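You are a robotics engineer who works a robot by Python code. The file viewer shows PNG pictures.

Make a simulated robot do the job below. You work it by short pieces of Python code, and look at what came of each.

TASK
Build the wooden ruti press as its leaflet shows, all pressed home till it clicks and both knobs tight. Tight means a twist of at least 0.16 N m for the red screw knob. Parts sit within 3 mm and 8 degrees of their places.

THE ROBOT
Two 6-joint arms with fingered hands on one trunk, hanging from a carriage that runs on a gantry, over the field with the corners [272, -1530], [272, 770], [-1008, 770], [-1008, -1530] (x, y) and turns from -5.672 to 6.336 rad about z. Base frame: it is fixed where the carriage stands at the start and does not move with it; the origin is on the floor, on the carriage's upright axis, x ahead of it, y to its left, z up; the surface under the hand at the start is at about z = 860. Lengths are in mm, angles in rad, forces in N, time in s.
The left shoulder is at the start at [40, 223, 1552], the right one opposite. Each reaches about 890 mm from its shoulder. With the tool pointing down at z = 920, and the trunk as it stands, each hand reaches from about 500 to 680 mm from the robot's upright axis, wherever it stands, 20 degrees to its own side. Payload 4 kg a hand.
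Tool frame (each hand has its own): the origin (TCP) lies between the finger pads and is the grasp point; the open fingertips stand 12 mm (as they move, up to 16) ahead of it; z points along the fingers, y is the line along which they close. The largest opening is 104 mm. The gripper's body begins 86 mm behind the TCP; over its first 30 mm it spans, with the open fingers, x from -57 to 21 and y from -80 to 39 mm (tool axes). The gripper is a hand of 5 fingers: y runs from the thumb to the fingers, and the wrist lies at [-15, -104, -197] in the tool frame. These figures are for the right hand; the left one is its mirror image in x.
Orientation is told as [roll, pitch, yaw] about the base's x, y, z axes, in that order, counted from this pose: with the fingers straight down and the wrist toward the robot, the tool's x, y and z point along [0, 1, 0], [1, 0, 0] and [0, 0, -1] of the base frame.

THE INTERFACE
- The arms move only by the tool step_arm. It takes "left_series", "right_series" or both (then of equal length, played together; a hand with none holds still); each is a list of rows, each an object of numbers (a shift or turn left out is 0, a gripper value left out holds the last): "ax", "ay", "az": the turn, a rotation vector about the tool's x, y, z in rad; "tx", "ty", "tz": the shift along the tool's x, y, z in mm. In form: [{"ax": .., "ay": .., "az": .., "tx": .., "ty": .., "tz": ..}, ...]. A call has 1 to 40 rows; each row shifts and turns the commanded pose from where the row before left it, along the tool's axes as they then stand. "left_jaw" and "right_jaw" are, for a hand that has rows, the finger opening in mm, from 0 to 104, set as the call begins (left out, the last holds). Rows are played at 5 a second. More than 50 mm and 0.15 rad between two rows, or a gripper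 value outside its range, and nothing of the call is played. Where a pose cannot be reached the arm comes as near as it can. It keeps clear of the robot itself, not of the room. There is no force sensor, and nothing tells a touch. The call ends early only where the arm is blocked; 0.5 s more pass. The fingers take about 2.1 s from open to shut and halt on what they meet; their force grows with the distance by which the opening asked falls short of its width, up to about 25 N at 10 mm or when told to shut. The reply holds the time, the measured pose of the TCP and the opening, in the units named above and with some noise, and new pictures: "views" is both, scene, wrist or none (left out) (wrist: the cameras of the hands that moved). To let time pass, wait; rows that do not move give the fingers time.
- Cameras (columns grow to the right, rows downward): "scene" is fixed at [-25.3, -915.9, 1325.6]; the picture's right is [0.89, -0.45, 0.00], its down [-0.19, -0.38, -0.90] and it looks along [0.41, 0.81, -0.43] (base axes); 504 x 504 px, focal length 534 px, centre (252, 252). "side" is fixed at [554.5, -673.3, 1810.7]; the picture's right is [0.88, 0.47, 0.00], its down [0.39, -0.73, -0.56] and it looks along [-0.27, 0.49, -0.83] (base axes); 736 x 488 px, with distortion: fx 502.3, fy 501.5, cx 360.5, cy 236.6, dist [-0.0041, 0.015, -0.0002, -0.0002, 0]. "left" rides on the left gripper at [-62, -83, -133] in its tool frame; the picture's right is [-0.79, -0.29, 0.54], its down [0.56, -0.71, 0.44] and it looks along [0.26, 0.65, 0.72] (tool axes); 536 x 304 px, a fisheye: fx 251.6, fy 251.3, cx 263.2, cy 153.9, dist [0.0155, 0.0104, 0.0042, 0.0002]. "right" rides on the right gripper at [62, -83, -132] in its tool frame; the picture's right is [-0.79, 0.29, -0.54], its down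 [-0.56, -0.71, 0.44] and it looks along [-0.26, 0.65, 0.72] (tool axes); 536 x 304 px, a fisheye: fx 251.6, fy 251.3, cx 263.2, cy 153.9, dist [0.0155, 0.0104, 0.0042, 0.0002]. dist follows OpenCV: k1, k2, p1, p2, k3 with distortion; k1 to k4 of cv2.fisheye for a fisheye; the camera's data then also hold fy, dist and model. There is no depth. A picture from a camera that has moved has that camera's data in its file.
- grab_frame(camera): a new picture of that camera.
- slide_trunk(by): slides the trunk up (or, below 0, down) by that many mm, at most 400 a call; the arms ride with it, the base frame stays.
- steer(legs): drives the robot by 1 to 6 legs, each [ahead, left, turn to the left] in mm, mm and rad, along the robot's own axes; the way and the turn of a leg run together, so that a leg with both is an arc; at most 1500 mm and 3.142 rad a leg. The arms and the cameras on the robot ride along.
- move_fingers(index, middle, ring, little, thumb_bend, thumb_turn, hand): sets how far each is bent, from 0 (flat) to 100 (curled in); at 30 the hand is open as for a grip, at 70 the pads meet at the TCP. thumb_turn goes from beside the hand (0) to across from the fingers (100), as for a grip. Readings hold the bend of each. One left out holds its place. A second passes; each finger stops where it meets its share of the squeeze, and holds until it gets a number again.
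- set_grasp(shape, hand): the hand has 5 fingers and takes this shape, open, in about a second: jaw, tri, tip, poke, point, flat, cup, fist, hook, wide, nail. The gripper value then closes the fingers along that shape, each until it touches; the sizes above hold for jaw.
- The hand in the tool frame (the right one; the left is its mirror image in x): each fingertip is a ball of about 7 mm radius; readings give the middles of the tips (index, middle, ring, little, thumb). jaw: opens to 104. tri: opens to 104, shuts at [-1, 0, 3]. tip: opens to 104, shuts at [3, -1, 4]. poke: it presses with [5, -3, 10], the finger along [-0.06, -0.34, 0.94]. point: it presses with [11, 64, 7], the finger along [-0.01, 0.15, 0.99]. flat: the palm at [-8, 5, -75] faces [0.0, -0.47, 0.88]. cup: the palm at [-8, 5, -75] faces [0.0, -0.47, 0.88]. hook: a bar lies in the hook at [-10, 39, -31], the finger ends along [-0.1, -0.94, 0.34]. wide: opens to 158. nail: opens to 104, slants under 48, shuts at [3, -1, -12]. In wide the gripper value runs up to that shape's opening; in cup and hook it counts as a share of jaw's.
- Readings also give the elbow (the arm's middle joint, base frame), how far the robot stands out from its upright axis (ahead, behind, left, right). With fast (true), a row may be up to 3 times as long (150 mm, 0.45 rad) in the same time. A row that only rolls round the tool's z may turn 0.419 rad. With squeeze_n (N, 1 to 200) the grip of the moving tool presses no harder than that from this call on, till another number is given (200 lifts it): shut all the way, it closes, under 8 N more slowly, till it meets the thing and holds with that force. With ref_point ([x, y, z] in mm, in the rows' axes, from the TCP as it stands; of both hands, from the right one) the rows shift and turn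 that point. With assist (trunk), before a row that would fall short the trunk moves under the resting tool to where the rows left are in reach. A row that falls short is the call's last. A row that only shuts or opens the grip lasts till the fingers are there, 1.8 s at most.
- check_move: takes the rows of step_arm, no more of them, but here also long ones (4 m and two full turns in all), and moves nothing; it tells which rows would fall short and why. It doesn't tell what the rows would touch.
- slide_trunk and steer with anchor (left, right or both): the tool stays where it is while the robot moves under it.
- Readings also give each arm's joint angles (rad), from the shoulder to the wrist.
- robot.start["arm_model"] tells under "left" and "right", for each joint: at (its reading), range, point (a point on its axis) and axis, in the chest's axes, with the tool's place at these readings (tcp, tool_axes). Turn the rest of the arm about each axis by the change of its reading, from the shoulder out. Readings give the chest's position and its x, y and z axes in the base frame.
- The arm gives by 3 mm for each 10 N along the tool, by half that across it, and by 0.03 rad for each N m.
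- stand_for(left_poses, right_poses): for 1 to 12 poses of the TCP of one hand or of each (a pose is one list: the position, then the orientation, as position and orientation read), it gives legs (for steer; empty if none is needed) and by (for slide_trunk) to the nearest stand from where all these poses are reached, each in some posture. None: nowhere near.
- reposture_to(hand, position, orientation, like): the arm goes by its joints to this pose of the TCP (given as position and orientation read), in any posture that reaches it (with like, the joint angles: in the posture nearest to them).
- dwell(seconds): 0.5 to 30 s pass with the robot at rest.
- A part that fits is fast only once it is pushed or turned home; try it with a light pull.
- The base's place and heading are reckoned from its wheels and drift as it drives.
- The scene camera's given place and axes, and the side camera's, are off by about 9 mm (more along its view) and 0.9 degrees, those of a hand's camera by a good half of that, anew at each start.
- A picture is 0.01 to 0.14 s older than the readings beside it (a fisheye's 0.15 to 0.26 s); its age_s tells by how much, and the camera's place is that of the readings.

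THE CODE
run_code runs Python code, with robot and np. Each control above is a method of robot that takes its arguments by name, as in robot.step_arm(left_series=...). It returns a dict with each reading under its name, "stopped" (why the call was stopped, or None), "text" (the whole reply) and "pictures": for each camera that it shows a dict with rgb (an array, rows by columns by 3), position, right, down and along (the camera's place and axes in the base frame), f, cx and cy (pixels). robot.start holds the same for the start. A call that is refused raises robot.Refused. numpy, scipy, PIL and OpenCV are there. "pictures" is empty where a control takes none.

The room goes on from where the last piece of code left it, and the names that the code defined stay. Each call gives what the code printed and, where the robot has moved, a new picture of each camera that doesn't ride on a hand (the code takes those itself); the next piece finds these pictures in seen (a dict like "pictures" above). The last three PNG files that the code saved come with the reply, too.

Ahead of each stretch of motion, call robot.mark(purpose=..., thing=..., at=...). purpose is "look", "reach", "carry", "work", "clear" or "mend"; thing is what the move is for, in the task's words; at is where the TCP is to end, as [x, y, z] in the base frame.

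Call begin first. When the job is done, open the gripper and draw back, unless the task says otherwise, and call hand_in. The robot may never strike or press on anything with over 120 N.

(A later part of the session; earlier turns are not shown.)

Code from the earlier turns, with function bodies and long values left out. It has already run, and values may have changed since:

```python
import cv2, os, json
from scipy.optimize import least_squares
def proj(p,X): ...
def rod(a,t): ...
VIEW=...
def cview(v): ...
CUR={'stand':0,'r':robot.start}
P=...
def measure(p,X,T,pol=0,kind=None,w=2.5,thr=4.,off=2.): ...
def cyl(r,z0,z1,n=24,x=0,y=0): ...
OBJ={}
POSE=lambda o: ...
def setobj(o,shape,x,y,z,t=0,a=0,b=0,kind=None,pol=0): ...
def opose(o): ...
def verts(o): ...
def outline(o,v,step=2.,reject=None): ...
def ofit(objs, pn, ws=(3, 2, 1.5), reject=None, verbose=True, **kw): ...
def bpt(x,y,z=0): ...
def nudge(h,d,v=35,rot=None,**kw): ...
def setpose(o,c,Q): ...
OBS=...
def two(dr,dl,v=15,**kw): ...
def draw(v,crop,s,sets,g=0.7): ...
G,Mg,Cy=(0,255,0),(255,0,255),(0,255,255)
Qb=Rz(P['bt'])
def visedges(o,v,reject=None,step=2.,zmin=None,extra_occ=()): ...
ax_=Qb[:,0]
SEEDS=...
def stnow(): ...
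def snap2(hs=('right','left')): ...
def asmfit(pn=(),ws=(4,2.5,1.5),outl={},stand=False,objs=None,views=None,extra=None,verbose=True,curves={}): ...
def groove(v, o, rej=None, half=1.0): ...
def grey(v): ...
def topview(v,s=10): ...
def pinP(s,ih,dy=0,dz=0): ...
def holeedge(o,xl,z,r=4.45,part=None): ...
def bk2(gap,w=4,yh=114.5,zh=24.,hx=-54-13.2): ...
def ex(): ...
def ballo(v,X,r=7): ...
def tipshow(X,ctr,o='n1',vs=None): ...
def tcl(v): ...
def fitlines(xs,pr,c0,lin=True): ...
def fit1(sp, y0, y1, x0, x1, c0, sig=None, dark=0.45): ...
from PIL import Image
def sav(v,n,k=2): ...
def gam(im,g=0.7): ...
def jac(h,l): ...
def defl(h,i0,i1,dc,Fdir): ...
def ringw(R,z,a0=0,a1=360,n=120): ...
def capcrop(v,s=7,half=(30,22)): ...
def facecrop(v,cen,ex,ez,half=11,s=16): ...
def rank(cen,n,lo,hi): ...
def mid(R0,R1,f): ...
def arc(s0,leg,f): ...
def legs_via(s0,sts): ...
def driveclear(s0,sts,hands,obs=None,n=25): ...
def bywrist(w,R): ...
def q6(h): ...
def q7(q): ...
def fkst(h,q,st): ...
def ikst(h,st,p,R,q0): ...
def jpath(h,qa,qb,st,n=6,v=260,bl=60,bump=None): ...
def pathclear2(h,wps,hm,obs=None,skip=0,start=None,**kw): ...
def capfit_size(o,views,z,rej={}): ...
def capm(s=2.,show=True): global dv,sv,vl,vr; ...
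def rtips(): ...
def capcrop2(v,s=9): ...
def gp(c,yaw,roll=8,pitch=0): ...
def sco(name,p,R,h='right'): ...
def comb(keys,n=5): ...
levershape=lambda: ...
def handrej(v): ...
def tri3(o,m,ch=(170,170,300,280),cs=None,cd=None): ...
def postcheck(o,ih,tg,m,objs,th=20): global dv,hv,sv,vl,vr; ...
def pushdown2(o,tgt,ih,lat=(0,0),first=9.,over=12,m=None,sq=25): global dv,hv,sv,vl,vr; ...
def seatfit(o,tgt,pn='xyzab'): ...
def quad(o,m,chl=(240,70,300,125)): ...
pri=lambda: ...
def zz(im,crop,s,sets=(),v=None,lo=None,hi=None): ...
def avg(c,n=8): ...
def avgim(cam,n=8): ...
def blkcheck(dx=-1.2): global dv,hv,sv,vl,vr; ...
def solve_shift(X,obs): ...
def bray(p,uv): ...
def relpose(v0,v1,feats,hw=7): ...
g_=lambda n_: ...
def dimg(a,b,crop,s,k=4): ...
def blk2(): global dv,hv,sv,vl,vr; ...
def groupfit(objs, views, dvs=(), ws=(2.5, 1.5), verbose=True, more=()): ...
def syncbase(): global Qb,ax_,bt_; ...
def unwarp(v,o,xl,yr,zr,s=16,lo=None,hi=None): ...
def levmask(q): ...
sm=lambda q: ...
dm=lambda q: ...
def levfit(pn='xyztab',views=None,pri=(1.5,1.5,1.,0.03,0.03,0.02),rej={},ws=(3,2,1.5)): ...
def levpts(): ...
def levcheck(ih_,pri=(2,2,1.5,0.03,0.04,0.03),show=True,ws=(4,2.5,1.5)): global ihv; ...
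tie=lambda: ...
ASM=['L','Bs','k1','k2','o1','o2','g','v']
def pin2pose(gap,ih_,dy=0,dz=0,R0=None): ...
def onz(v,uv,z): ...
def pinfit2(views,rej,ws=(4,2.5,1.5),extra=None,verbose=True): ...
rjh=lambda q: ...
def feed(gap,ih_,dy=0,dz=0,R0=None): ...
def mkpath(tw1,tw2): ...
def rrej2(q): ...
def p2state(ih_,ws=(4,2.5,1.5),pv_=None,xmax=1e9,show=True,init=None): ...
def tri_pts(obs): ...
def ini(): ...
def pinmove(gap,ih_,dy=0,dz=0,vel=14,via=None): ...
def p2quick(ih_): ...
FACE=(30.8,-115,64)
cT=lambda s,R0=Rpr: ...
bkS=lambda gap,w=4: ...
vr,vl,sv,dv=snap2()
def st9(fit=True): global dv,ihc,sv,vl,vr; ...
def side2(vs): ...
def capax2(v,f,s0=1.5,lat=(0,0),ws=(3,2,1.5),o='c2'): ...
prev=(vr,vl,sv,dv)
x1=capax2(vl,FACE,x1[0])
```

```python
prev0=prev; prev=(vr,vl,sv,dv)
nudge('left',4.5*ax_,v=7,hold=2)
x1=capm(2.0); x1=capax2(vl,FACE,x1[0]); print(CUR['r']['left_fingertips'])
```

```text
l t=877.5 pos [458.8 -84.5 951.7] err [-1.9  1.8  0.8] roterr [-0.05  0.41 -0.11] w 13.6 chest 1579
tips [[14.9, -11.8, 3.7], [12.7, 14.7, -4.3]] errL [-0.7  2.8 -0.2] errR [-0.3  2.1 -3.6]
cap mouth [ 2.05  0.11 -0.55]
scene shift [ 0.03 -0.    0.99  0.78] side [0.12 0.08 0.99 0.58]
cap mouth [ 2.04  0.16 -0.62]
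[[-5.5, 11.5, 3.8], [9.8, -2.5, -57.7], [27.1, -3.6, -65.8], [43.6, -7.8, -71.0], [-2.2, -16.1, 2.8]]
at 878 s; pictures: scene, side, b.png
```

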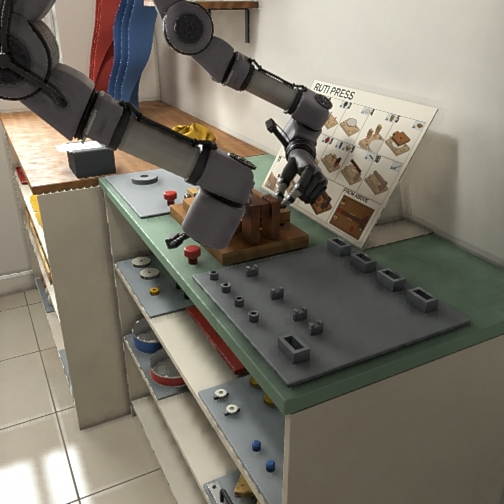

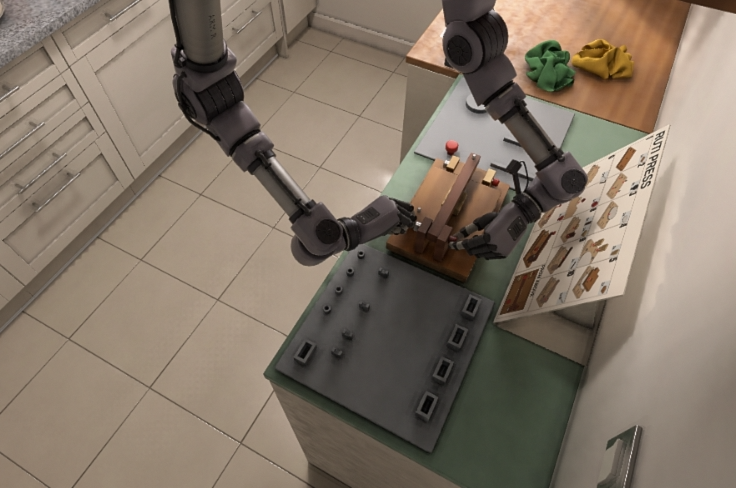

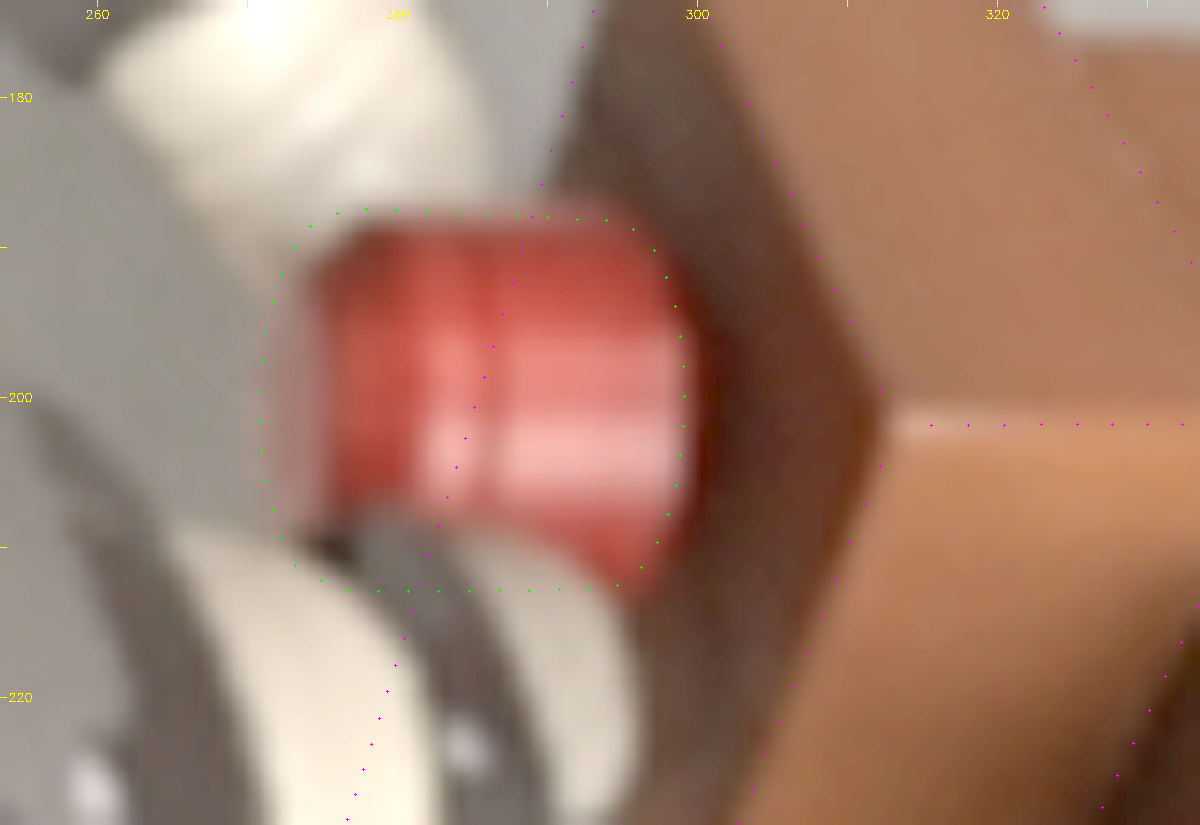

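```python
capShort=opose('c2')
P.update(Kr=16.2,Kh=34.,Kz=16.,Ks=8.5,Kc=2.5)
knobshape=lambda:[cyl(P['Ks'],0,P['Kz']),np.vstack([cyl(P['Kr']-P['Kc'],P['Kz'],P['Kh']),cyl(P['Kr'],P['Kz']+P['Kc'],P['Kh']-P['Kc'])])]
setobj('A',knobshape,274,-71,859.3,pol=0); setobj('Kb',knobshape,333,219,867.3,pol=0)
ims=[]
for o_,vs_ in (('A',['R305','R291','R294','S279','D279']),('Kb',['L270','R305','S279','D279','R282'])):
    for v_ in vs_:
        c_=opose(o_)[0]+[0,0,18]; u=proj(cview(v_),c_[None])[0]; k_=cview(v_)['f']/np.linalg.norm(cview(v_)['position']-c_); hf=int(30*k_)
        H_,W_=cview(v_)['rgb'].shape[:2]; x0=int(np.clip(u[0]-hf,0,W_-2*hf)); y0=int(np.clip(u[1]-hf,0,H_-2*hf))
        im=draw(v_,(x0,y0,x0+2*hf,y0+2*hf),max(2,400//(2*hf)),[(outline(o_,v_)()[0],G)],g=0.6); ims.append(cv2.resize(im,(380,380)))
Image.fromarray(np.vstack([np.hstack(ims[:5]),np.hstack(ims[5:])])).save('a.png')
```

```text
at 878 s; pictures: a.png
```

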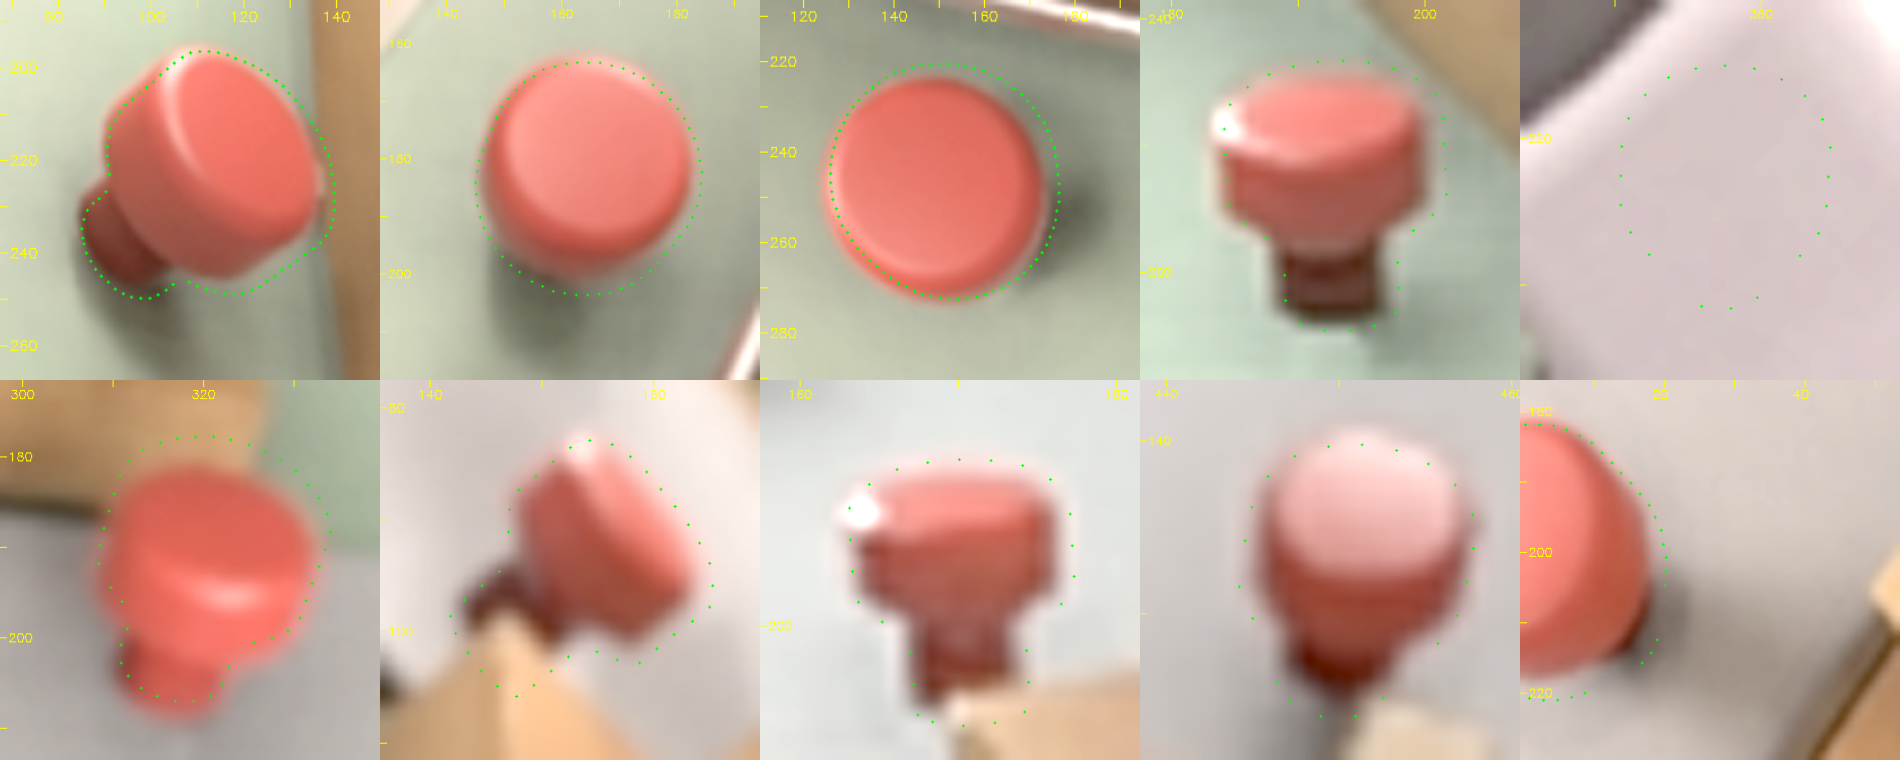

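```python
import time, inspect
vr,vl,sv,dv=snap2(); print(vr,vl,sv,dv)
sav(sv,'s.png',2); sav(dv,'d.png',2)
a=np.vstack([VIEW[vr]['p']['rgb'],VIEW[vl]['p']['rgb']]); Image.fromarray(a).resize((a.shape[1]*2,a.shape[0]*2),Image.LANCZOS).save('h.png')
r=CUR['r']
for k,v in r.items():
    if k not in('pictures','text'): print(k,v)
for h in('right','left'):
    m=robot.start['arm_model'][h]
    print(h,[j['range'] for j in m['joints']] if 'joints' in m else m)
```

```text
R321 L321 S321 D321
stopped None
clock 877.5
left_position [458.7, -84.7, 951.7]
left_orientation [-0.864, -0.225, -1.376]
left_gripper_width 13.6
left_shape tip
left_bend [67.0, 100.0, 100.0, 100.0, 64.0, 100.0]
left_fingertips [[-5.5, 11.5, 3.8], [9.8, -2.5, -57.7], [27.1, -3.6, -65.8], [43.6, -7.8, -71.0], [-2.2, -16.1, 2.8]]
left_joint angles [0.283, -0.073, 0.0, 0.82, 1.072, -1.555, -1.147]
left_elbow [358.4, 127.9, 1258.0]
right_position [346.2, -90.3, 946.1]
right_orientation [-0.432, -0.665, 1.336]
right_gripper_width 4.3
right_shape tri
right_bend [68.0, 69.0, 95.0, 96.0, 69.0, 100.0]
right_fingertips [[5.8, 8.7, 3.9], [-11.1, 8.8, 3.3], [-26.5, -7.8, -55.9], [-42.1, -9.6, -61.7], [-0.6, -10.3, 2.9]]
right_joint angles [-0.436, -0.03, 0.0, 1.517, 1.503, -1.208, -2.367]
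right_elbow [14.1, -201.3, 1254.8]
left joints allow a turn about the tool's z of [0.175, -0.698]
trunk travel left (down, up) [-753.0, 47.0]
robot x, y, heading [150.3, -17.1, -0.283]
stands out [471.0, 145.0, 282.0, 280.0]
chest position [145.2, -17.0, 1579.0]
chest axes [[0.9617, -0.274, -0.001], [0.274, 0.9617, -0.0002], [0.001, 0.0, 1.0]]
right {'at': [-0.17401, 0.40963, 0.0, 2.00695, 0.30072, -1.16152, 0.18396], 'range': [[-1.15192, 2.96706], [-0.40143, 2.56563], [0.0, 0.0], [0.03491, 2.51327], [-2.86234, 2.86234], [-2.00713, 2.00713], [-3.00197, 3.00197]], 'point': [[40.0, -152.3, 0.0], [40.0, -223.0, 0.0], [23.6, -264.1, -93.2], [15.2, -360.0, -316.1], [118.3, -354.3, -320.9], [329.0, -380.5, -266.8], [362.1, -380.5, -310.7]], 'axis': [[0.0, -1.0, 0.0], [-0.9849, 0.0, 0.1731], [0.0, 0.0, 0.0], [0.0689, -0.9173, 0.3923], [0.9598, 0.1683, 0.2248], [0.1465, -0.983, 0.1104], [0.6016, 0.0, -0.7988]], 'slides': [False, False, False, False, False, False, False], 'tcp': [433.4, -365.5, -464.1], 'tool_axes': [[-0.0004, 1.0, -0.0003], [1.0, 0.0004, -0.0002], [-0.0002, -0.0003, -1.0]]}
left {'at': [0.36984, 0.36059, 0.0, 1.36275, 0.39043, -1.1013, -0.08168], 'range': [[-1.15192, 2.96706], [-0.40143, 2.56563], [0.0, 0.0], [0.03491, 2.51327], [-2.86234, 2.86234], [-2.00713, 2.00713], [-3.00197, 3.00197]], 'point': [[40.0, 152.4, 0.0], [40.0, 223.0, 0.0], [74.9, 259.4, -90.1], [184.6, 344.4, -289.3], [285.9, 362.0, -300.2], [488.1, 439.7, -266.9], [521.2, 439.7, -310.8]], 'axis': [[0.0, -1.0, 0.0], [0.9324, 0.0, 0.3614], [0.0, 0.0, 0.0], [0.1275, -0.9357, -0.3289], [-0.9821, -0.0728, -0.1735], [0.0652, -0.9967, 0.0491], [-0.6017, 0.0, 0.7987]], 'slides': [False, False, False, False, False, False, False], 'tcp': [592.5, 424.7, -464.1], 'tool_axes': [[-0.0001, 1.0, 0.0], [1.0, 0.0001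, -0.0001], [-0.0001, 0.0, -1.0]]}
at 878 s; pictures: s.png, d.png, h.png
```

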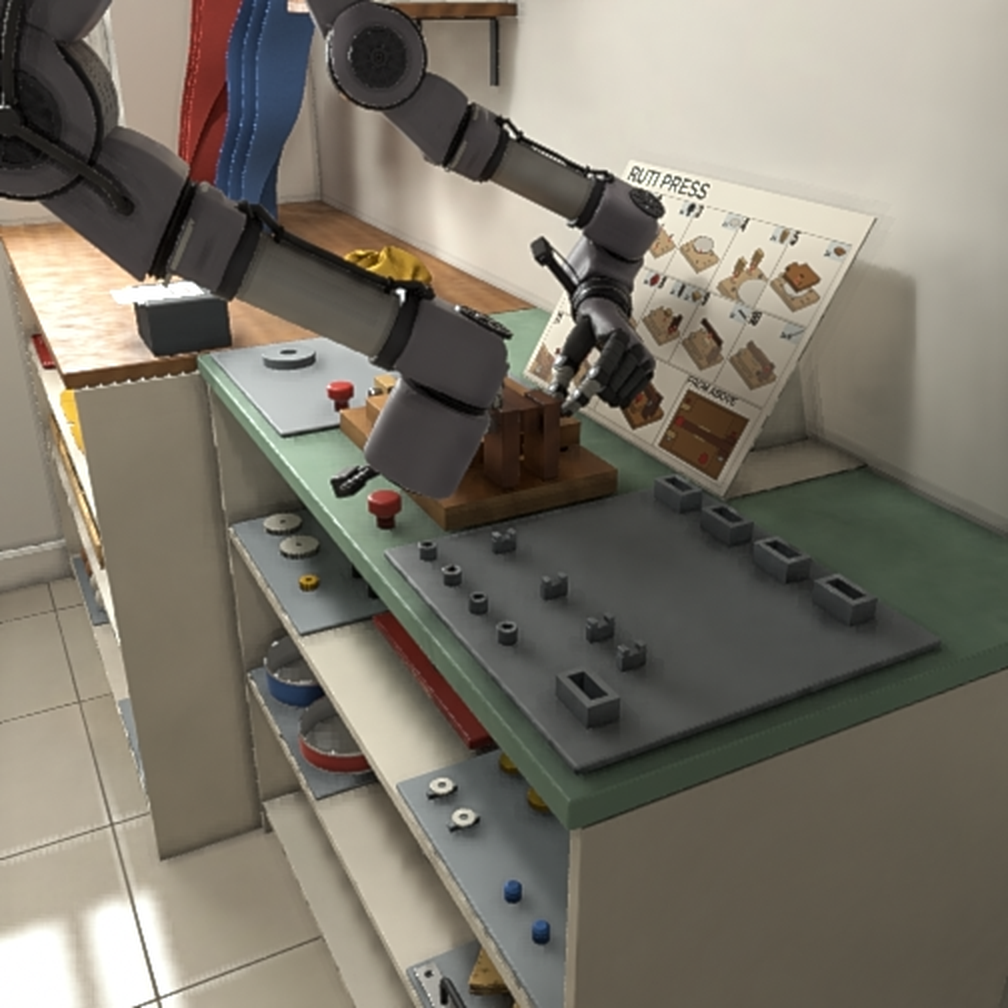

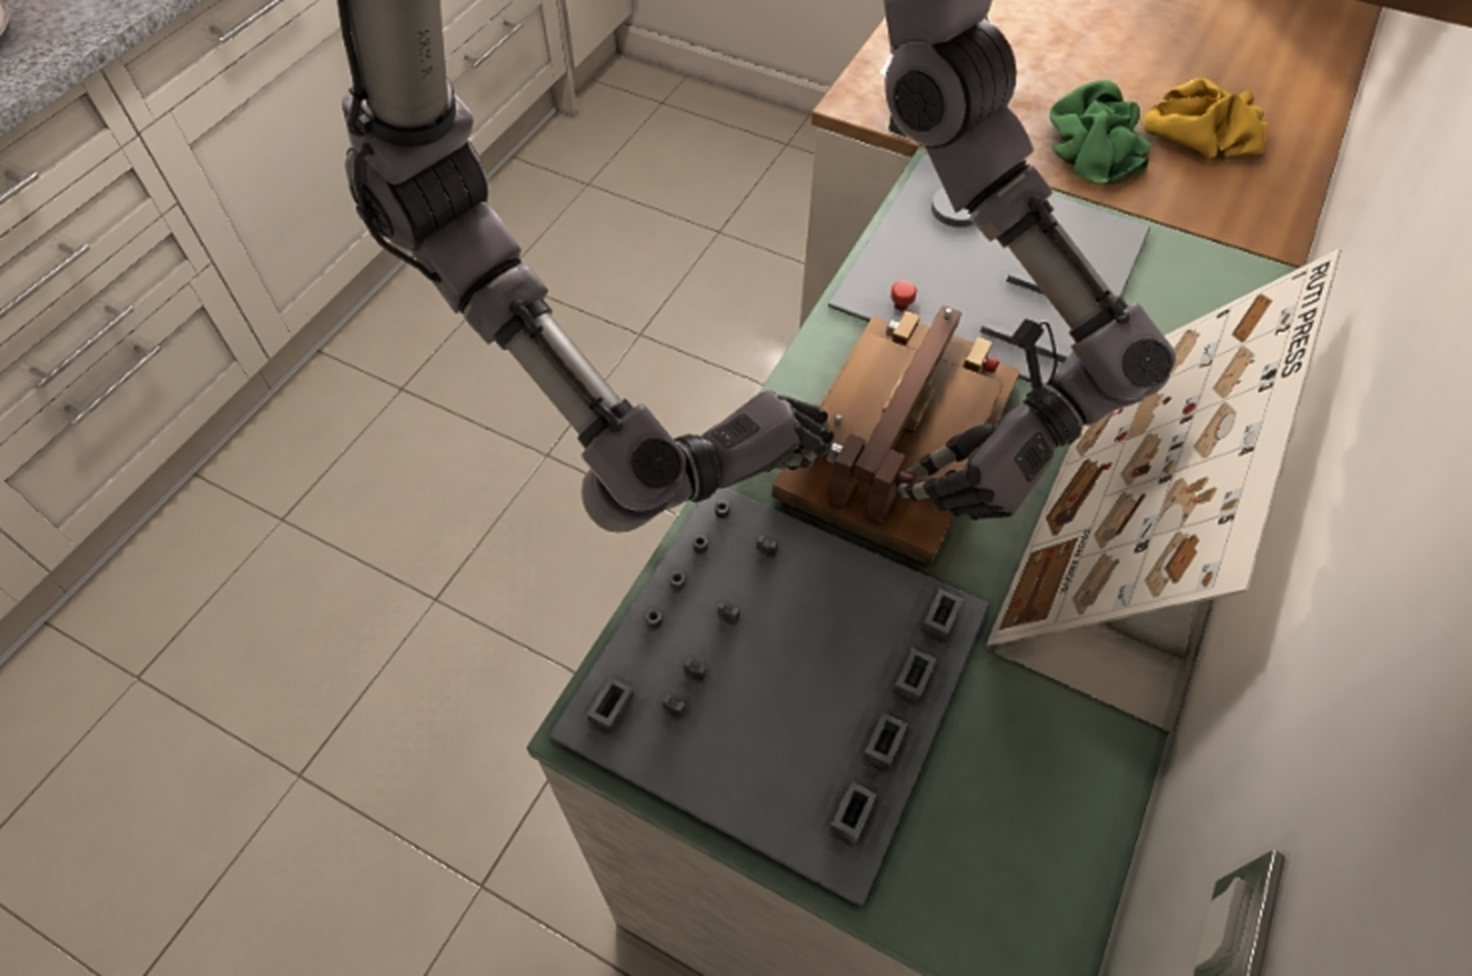

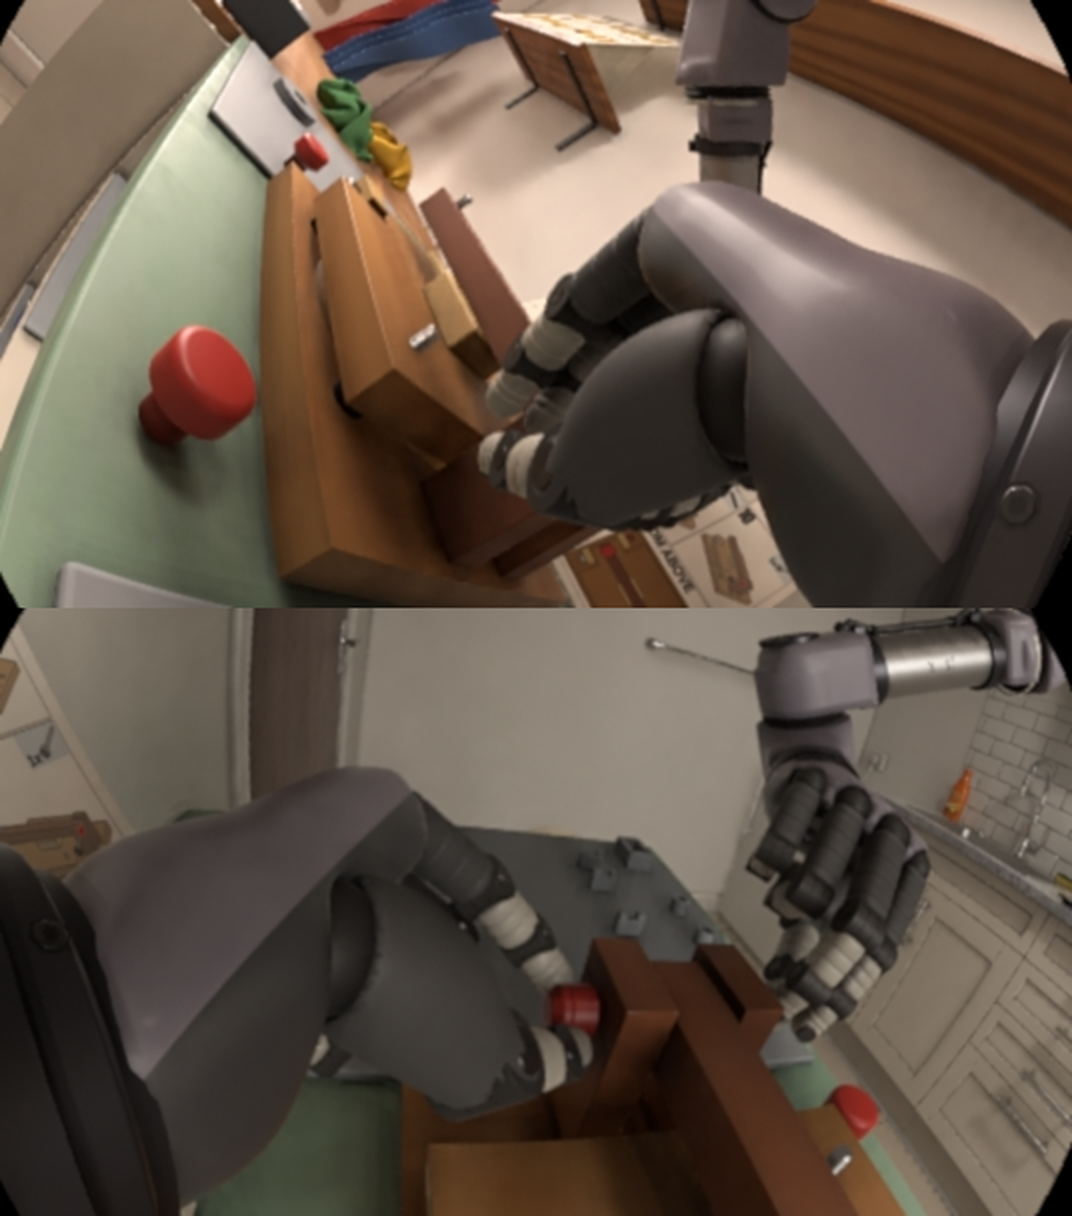

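```python
print(OBJ['A'][1:],OBJ['Kb'][1:])
P.update(Kr=15.2,Kh=33,Ks=7.6); P['A.x']-=1; P['A.y']+=1
ofit({'A':['R305','R291','R294','S279','R321','S321'],'Kb':['S279','D279','R305','L270','S321','D321','R321']},['A.x','A.y','Kb.x','Kb.y','Kr','Kh','Kz','Ks','Kc'],ws=(5,3,2,1.5))
def tile(items,s=6,rad=34):
    ims=[]
    for o,v in items:
        c,Q_=opose(o); uv=proj(cview(v),np.array([c+[0,0,17]]))[0].round().astype(int)
        H_,W_=VIEW[v]['p']['rgb'].shape[:2]
        x0=int(np.clip(uv[0]-rad,0,W_-2*rad)); y0=int(np.clip(uv[1]-rad,0,H_-2*rad))
        fn=outline(o,v,step=3.)
        ims.append(zz(VIEW[v]['p']['rgb'],(x0,y0,x0+2*rad,y0+2*rad),s,[(fn()[0],(0,255,255))],v))
    while len(ims)%4: ims.append(0*ims[0])
    return np.vstack([np.hstack(ims[i:i+4]) for i in range(0,len(ims),4)])
Image.fromarray(tile([('A','R305'),('A','R291'),('A','R321'),('A','S321'),('Kb','S321'),('Kb','D321'),('Kb','R305'),('Kb','L270')],s=5,rad=38)).save('k.png')
```

```text
(0, None) (0, None)
n 550 med px 0.27 A.x=272.6(0.037) A.y=-69.6(0.052) Kb.x=333.4(0.12) Kb.y=223.0(0.2) Kr=15.7(0.034) Kh=30.6(0.2) Kz=17.1(0.29) Ks=8.58(0.064) Kc=0.857(0.27)
{'A@R305': 78, 'A@R291': 56, 'A@R294': 77, 'A@S279': 29, 'A@R321': 88, 'A@S321': 29, 'Kb@S279': 23, 'Kb@D279': 19, 'Kb@R305': 31, 'Kb@L270': 40, 'Kb@S321': 23, 'Kb@D321': 19, 'Kb@R321': 29}
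at 878 s; pictures: k.png
```

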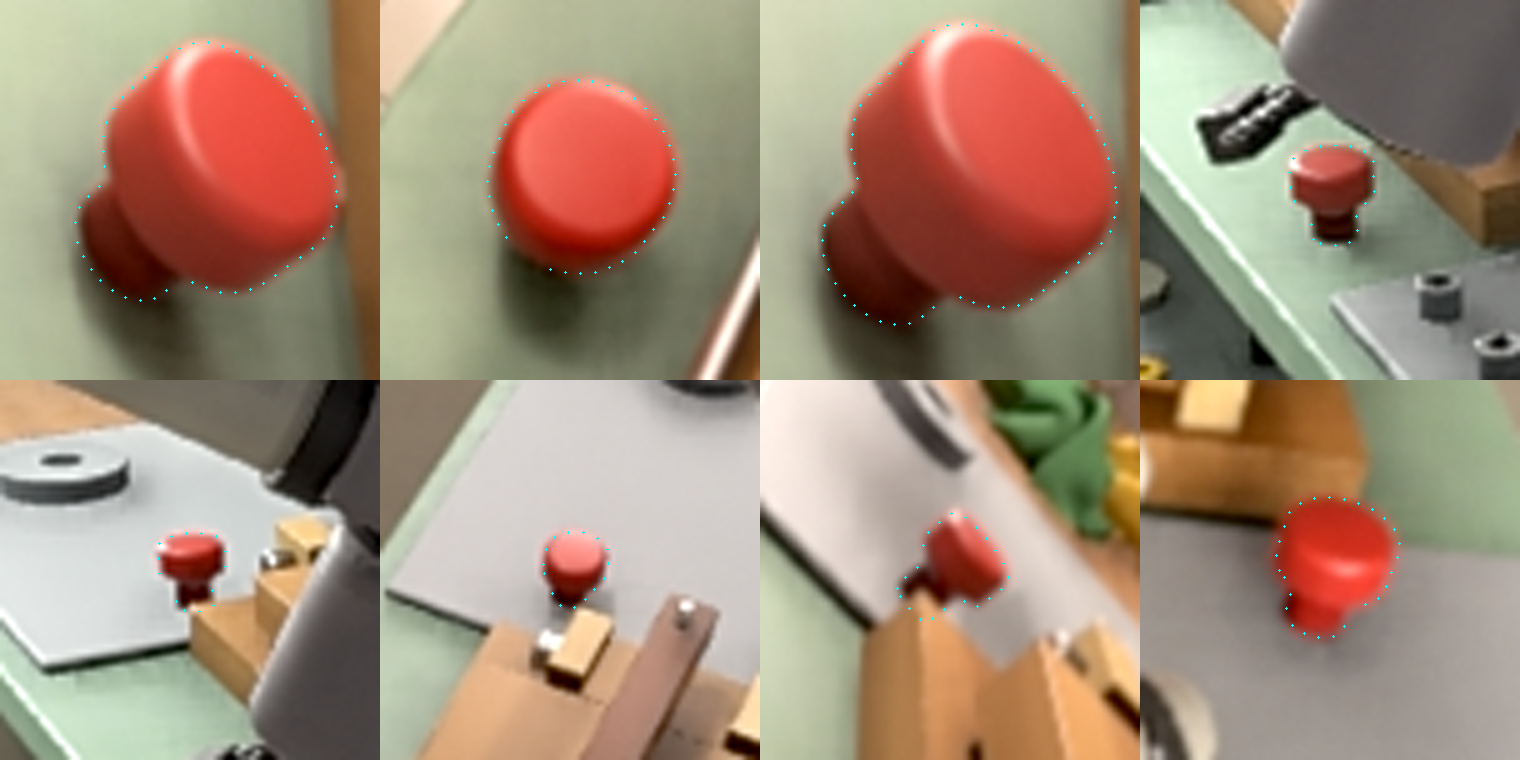

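```python
asmfit(ws=(2.5,1.5),stand=True,verbose=True)
print({o:np.round([P[n] for n in POSE(o)],3).tolist() for o in ASM})
P.update(Sr=4.0,Sh=13.)
studshape=lambda:[cyl(P['Sr'],0,P['Sh'])]
c,Q_=opose('L'); s1=c+Q_@[-60,-57,0]
c,Q_=opose('v'); print(c,Q_, verts('v')[0].max(0),verts('v')[0].min(0))
setobj('s1',studshape,*s1); setobj('s2',studshape,408.5,140,963)
def tile(items,s=6,rad=34,dz=17):
    ims=[]
    for o,v in items:
        c,Q_=opose(o); uv=proj(cview(v),np.array([c+[0,0,dz]]))[0].round().astype(int)
        H_,W_=VIEW[v]['p']['rgb'].shape[:2]
        x0=int(np.clip(uv[0]-rad,0,W_-2*rad)); y0=int(np.clip(uv[1]-rad,0,H_-2*rad))
        fn=outline(o,v,step=2.)
        ims.append(zz(VIEW[v]['p']['rgb'],(x0,y0,x0+2*rad,y0+2*rad),s,[(fn()[0],(0,255,255))],v))
    while len(ims)%4: ims.append(0*ims[0])
    return np.vstack([np.hstack(ims[i:i+4]) for i in range(0,len(ims),4)])
Image.fromarray(tile([('s1','R321'),('s1','L321'),('s1','D321'),('s1','R305'),('s2','R321'),('s2','D321'),('s2','R305'),('s2','S279')],s=10,rad=18,dz=6)).save('k.png')
```

```text
n 1275 med px 0.25 
stand 17 [1.1 0.9] 0.08
{'L@R321': 196, 'Bs@R321': 276, 'k1@R321': 7, 'k2@R321': 18, 'o1@R321': 46, 'o2@R321': 40, 'g@R321': 28, 'v@R321': 123, 'L@L321': 133, 'Bs@L321': 74, 'o1@L321': 60, 'o2@L321': 92, 'v@L321': 167} {'R321': [0.1, 0.1, 0.4], 'L321': [-0.1, -0.1, -0.6]}
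{'L': [410.378, 32.205, 919.058, 0.013, -0.001, 0.004], 'Bs': [409.213, 31.09, 887.227, 0.008, 0.0, 0.0], 'k1': [453.323, 146.434, 887.227, 0.008, 0.0, 0.0], 'k2': [363.326, 145.739, 887.227, 0.008, 0.0, 0.0], 'o1': [388.103, -84.077, 887.227, 0.008, 0.0, 0.0], 'o2': [432.101, -83.737, 887.227, 0.008, 0.0, 0.0], 'g': [409.931, 31.73, 919.058, 0.015, -0.001, 0.004], 'v': [409.525, 29.592, 939.027, 0.008, 0.0, 0.0]}
[409.525  29.592 939.027] [[ 1.    -0.008  0.   ]
 [ 0.008  1.     0.   ]
 [ 0.     0.     1.   ]] [422.184 155.998 963.038] [396.866 -96.814 939.027]
at 878 s; pictures: k.png
```

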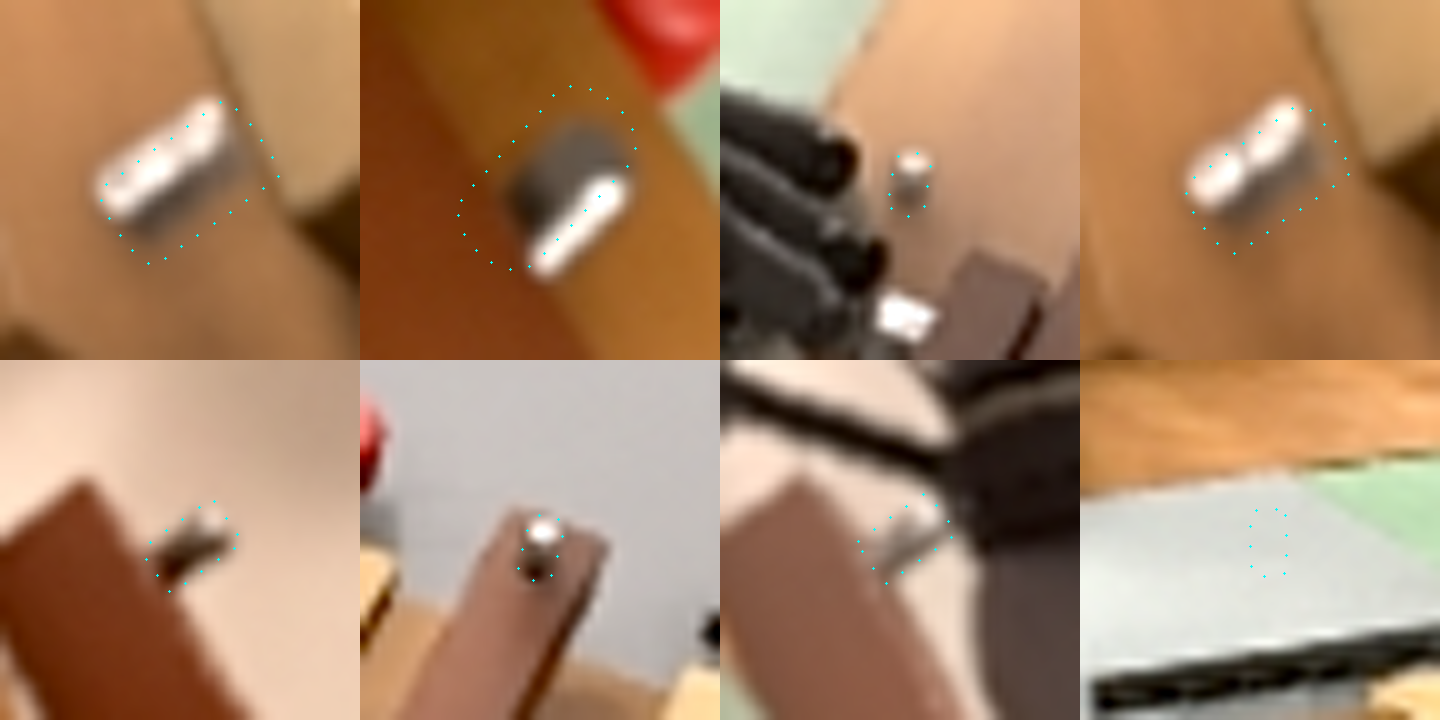

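```python
def nearviews(X,n0=279,k=12):
    L_=[]
    for v in VIEW:
        if v[0] in 'RL' and v[1:].isdigit() and int(v[1:])>=n0:
            p=cview(v); uv=proj(p,np.array([X]))[0]; d=np.linalg.norm(X-p['position'])
            if 15<uv[0]<520 and 15<uv[1]<290 and (X-p['position'])@p['along']>20: L_.append((round(d),v,VIEW[v]['stand'],((X-p['position'])/d).round(2).tolist()))
    return sorted(L_)
for o in('s1','s2'):
    L_=nearviews(opose(o)[0]+[0,0,6],n0=262); print(o,len(L_))
    for x in L_[:45]: print(x)
```

```text
s1 82
(159, 'R295', 16, [0.67, 0.4, -0.63])
(159, 'R296', 16, [0.67, 0.39, -0.63])
(171, 'R265', 16, [-0.04, 0.11, -0.99])
(172, 'R266', 16, [-0.04, 0.11, -0.99])
(172, 'R267', 16, [-0.03, 0.11, -0.99])
(180, 'R294', 16, [0.59, 0.4, -0.7])
(184, 'R297', 16, [0.58, 0.36, -0.73])
(184, 'R300', 16, [0.26, 0.02, -0.97])
(188, 'R299', 16, [0.31, 0.03, -0.95])
(193, 'R264', 16, [-0.04, 0.1, -0.99])
(208, 'L317', 17, [-0.7, -0.31, -0.65])
(209, 'L312', 17, [-0.7, -0.3, -0.65])
(210, 'L316', 17, [-0.7, -0.31, -0.65])
(210, 'L318', 17, [-0.71, -0.3, -0.64])
(210, 'R292', 16, [0.49, 0.38, -0.78])
(210, 'R293', 16, [0.49, 0.38, -0.78])
(211, 'L311', 17, [-0.71, -0.3, -0.63])
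(211, 'L313', 17, [-0.71, -0.3, -0.64])
(211, 'L319', 17, [-0.71, -0.31, -0.63])
(211, 'L321', 17, [-0.72, -0.3, -0.63])
(212, 'L320', 17, [-0.72, -0.3, -0.62])
(212, 'R309', 17, [0.65, 0.72, -0.25])
(212, 'R310', 17, [0.65, 0.72, -0.25])
(212, 'R311', 17, [0.64, 0.72, -0.25])
(212, 'R312', 17, [0.64, 0.73, -0.25])
(212, 'R316', 17, [0.64, 0.73, -0.24])
(212, 'R317', 17, [0.64, 0.73, -0.24])
(213, 'L315', 17, [-0.72, -0.3, -0.63])
(213, 'R313', 17, [0.64, 0.72, -0.25])
(213, 'R314', 17, [0.64, 0.72, -0.25])
(213, 'R315', 17, [0.64, 0.72, -0.25])
(213, 'R319', 17, [0.65, 0.72, -0.24])
(213, 'R320', 17, [0.65, 0.72, -0.24])
(214, 'L314', 17, [-0.72, -0.31, -0.63])
(214, 'R318', 17, [0.65, 0.72, -0.24])
(214, 'R321', 17, [0.65, 0.72, -0.24])
(218, 'L310', 17, [-0.74, -0.29, -0.61])
(221, 'L309', 17, [-0.74, -0.3, -0.6])
(223, 'R291', 16, [0.34, 0.6, -0.73])
(234, 'R306', 17, [0.7, 0.65, -0.3])
(234, 'R307', 17, [0.7, 0.65, -0.3])
(234, 'R308', 17, [0.69, 0.66, -0.3])
(235, 'R305', 17, [0.69, 0.66, -0.29])
(536, 'L265', 16, [-0.14, -0.94, -0.31])
(536, 'L277', 16, [-0.14, -0.94, -0.31])
s2 72
(138, 'R277', 16, [0.51, 0.43, -0.74])
(139, 'L304', 17, [0.22, -0.55, -0.81])
(142, 'R278', 16, [0.52, 0.4, -0.75])
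(148, 'R276', 16, [0.48, 0.4, -0.78])
(152, 'R274', 16, [0.46, 0.39, -0.8])
(153, 'R275', 16, [0.46, 0.38, -0.8])
(155, 'R287', 16, [0.47, 0.36, -0.8])
(156, 'R272', 16, [0.46, 0.37, -0.81])
(156, 'R286', 16, [0.46, 0.36, -0.81])
(157, 'R273', 16, [0.45, 0.38, -0.81])
(159, 'R285', 16, [0.45, 0.36, -0.82])
(160, 'R270', 16, [0.41, 0.38, -0.83])
(176, 'R284', 16, [0.42, 0.31, -0.85])
(182, 'R283', 16, [0.4, 0.3, -0.87])
(184, 'R282', 16, [0.39, 0.32, -0.86])
(348, 'R291', 16, [0.38, 0.86, -0.34])
(361, 'L265', 16, [-0.05, -0.94, -0.34])
(361, 'L272', 16, [-0.05, -0.94, -0.34])
(361, 'L277', 16, [-0.05, -0.94, -0.34])
(361, 'L279', 16, [-0.05, -0.94, -0.34])
(361, 'L280', 16, [-0.05, -0.94, -0.34])
(361, 'L283', 16, [-0.04, -0.94, -0.34])
(361, 'L284', 16, [-0.04, -0.94, -0.34])
(361, 'L285', 16, [-0.04, -0.94, -0.34])
(361, 'L286', 16, [-0.04, -0.94, -0.34])
(361, 'L287', 16, [-0.04, -0.94, -0.34])
(361, 'L288', 16, [-0.05, -0.94, -0.34])
(361, 'L289', 16, [-0.05, -0.94, -0.34])
(361, 'L292', 16, [-0.05, -0.94, -0.34])
(361, 'L293', 16, [-0.05, -0.94, -0.34])
(361, 'L297', 16, [-0.05, -0.94, -0.34])
(361, 'L298', 16, [-0.05, -0.94, -0.34])
(361, 'L300', 16, [-0.05, -0.94, -0.34])
(361, 'L301', 16, [-0.05, -0.94, -0.34])
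(361, 'L302', 16, [-0.05, -0.94, -0.34])
(361, 'L303', 16, [-0.05, -0.94, -0.34])
(362, 'L262', 16, [-0.05, -0.94, -0.34])
(362, 'L263', 16, [-0.05, -0.94, -0.34])
(362, 'L264', 16, [-0.05, -0.94, -0.34])
(362, 'L266', 16, [-0.05, -0.94, -0.34])
(362, 'L267', 16, [-0.05, -0.94, -0.34])
(362, 'L270', 16, [-0.05, -0.94, -0.34])
(362, 'L273', 16, [-0.05, -0.94, -0.34])
(362, 'L274', 16, [-0.05, -0.94, -0.34])
(362, 'L275', 16, [-0.05, -0.94, -0.34])
at 878 s; pictures: none, as the robot has not moved
```

```python
Image.fromarray(tile([('s1','R295'),('s1','R265'),('s1','R294'),('s1','R300'),('s1','R299'),('s1','L317'),('s1','R292'),('s1','R291'),('s2','L304'),('s2','R287'),('s2','R286'),('s2','R285'),('s2','R284'),('s2','R283'),('s2','R291'),('s2','L303')],s=8,rad=20,dz=6)).save('k.png')
```

```text
at 878 s; pictures: k.png
```

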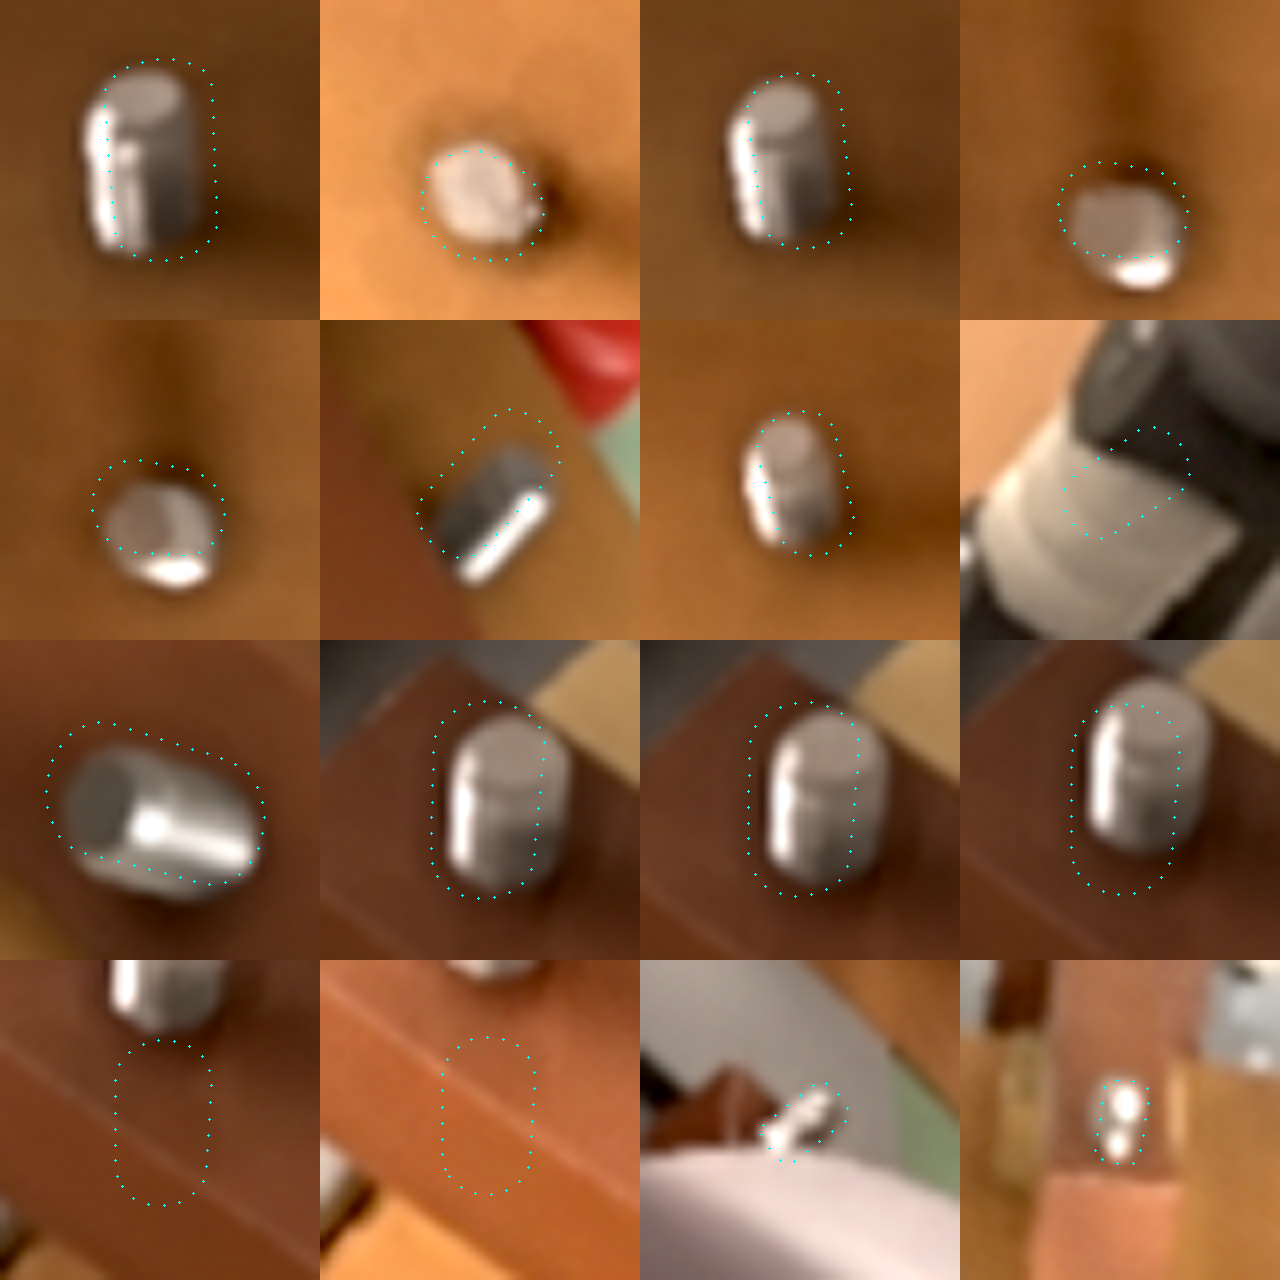

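```python
P.update(Sr=4.0,Sh=13.,Sc=1.3,Sd=2.5)
studshape=lambda:[np.vstack([cyl(P['Sr'],0,P['Sh']-P['Sd']),cyl(P['Sr']-P['Sc'],0,P['Sh'])])]
for o in('s1','s2'): OBJ[o]=(studshape,0,None)
P['s1.y']+=1.5
ofit({'s1':['R295','R296','R294','R300','R299','R292','R293','L317','R321','R305']},['s1.x','s1.y','Sr','Sh'],ws=(3,2,1.5))
P['s2.x']+=0.8;P['s2.y']-=0.5
ofit({'s2':['L304','R321','D321']},['s2.x','s2.y'],ws=(3,2,1.5))
Image.fromarray(tile([('s1','R295'),('s1','R321'),('s1','R294'),('s1','R300'),('s1','R299'),('s1','L317'),('s1','R292'),('s1','L321'),('s2','L304'),('s2','R287'),('s2','R321'),('s2','D321')],s=8,rad=20,dz=6)).save('k.png')
c,Q_=opose('L'); print((opose('s1')[0]-c)@Q_); c,Q_=opose('v'); print((opose('s2')[0]-c)@Q_)
```

```text
n 238 med px 0.28 s1.x=351.5(0.061) s1.y=-23.4(0.045) Sr=4(0.034) Sh=11.8(0.1)
{'s1@R295': 30, 's1@R296': 30, 's1@R294': 25, 's1@R300': 21, 's1@R299': 21, 's1@R292': 21, 's1@R293': 21, 's1@L317': 24, 's1@R321': 21, 's1@R305': 20}
n 53 med px 0.29 s2.x=409.8(0.064) s2.y=139.8(0.092)
{'s2@L304': 30, 's2@R321': 13, 's2@D321': 8}
[-59.606 -54.892   0.005]
[  1.167 110.191  23.973]
at 878 s; pictures: k.png
```

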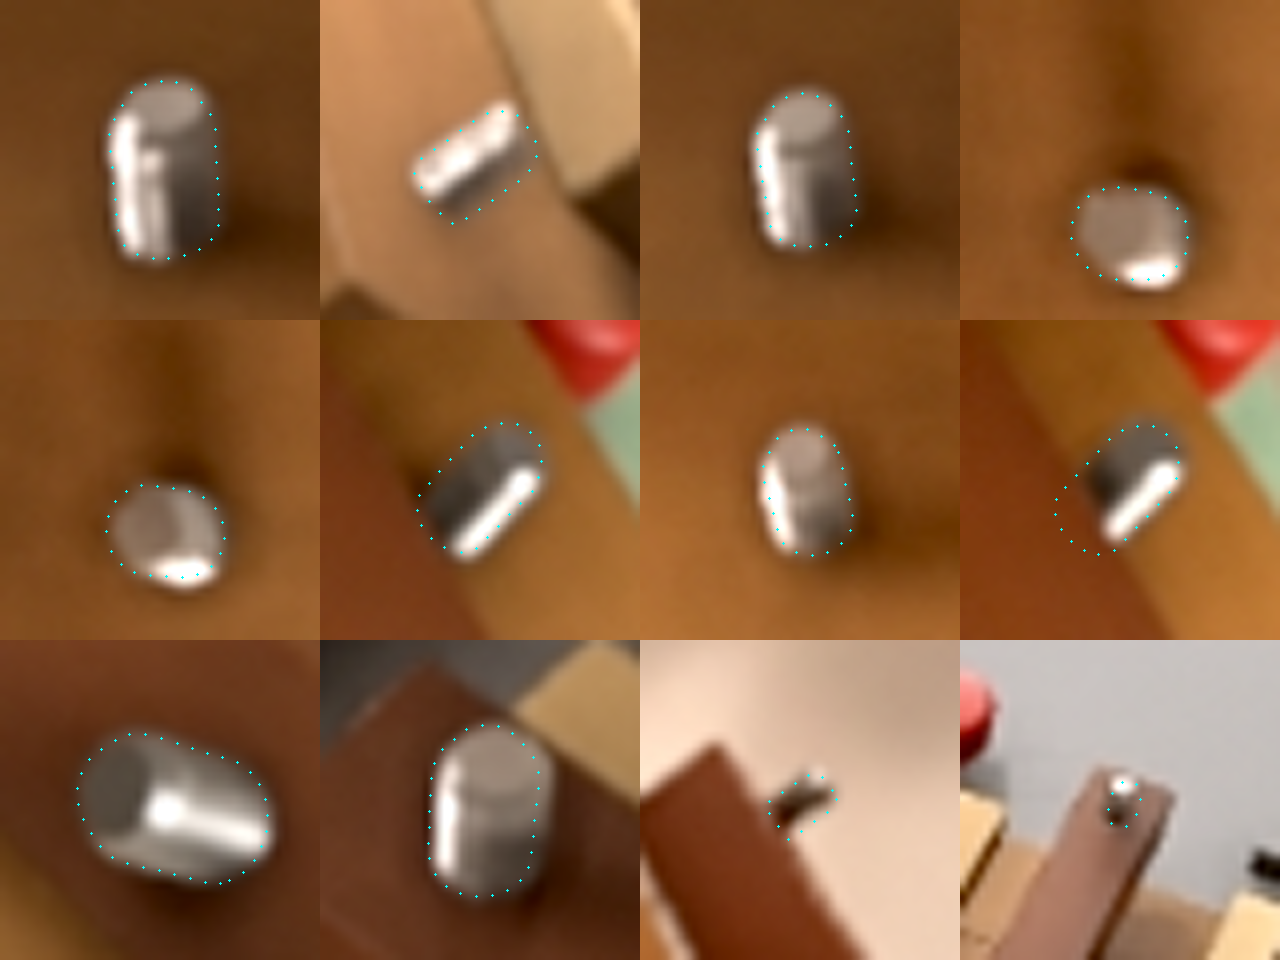

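```python
print(SEEDS); print(list(OBS)); print(stnow())
```

```text
[[0.2, 0, 1.3, 0.3, -0.9, 0], [0.2, 0, 1.3, 1.3, -0.9, -1.3], [0.2, 0, 1.3, -1.3, -0.9, 1.3], [0.2, 0, 1.3, 0.3, -1.4, -2.0], [0.2, 0, 1.3, -0.3, -1.4, 2.0]]
['g', 'k1', 'k2', 'o1', 'o2', 's5', 'pin2', 'r4', 'mat', 'box', 'rag', 'lid', 'stud2', 'knobB', 'knobA', 'mat2', 'base', 'leaf', 'wall', 'pin1', 'table', 'rails', 'lever', 'socks', 'rounds', 'rests', 'cap1', 'shelf', 'capA']
(np.float64(146.32455496808603), np.float64(-16.45773154730608), np.float64(-0.2761552217363402), np.float64(1579.0))
at 878 s; pictures: none, as the robot has not moved
```

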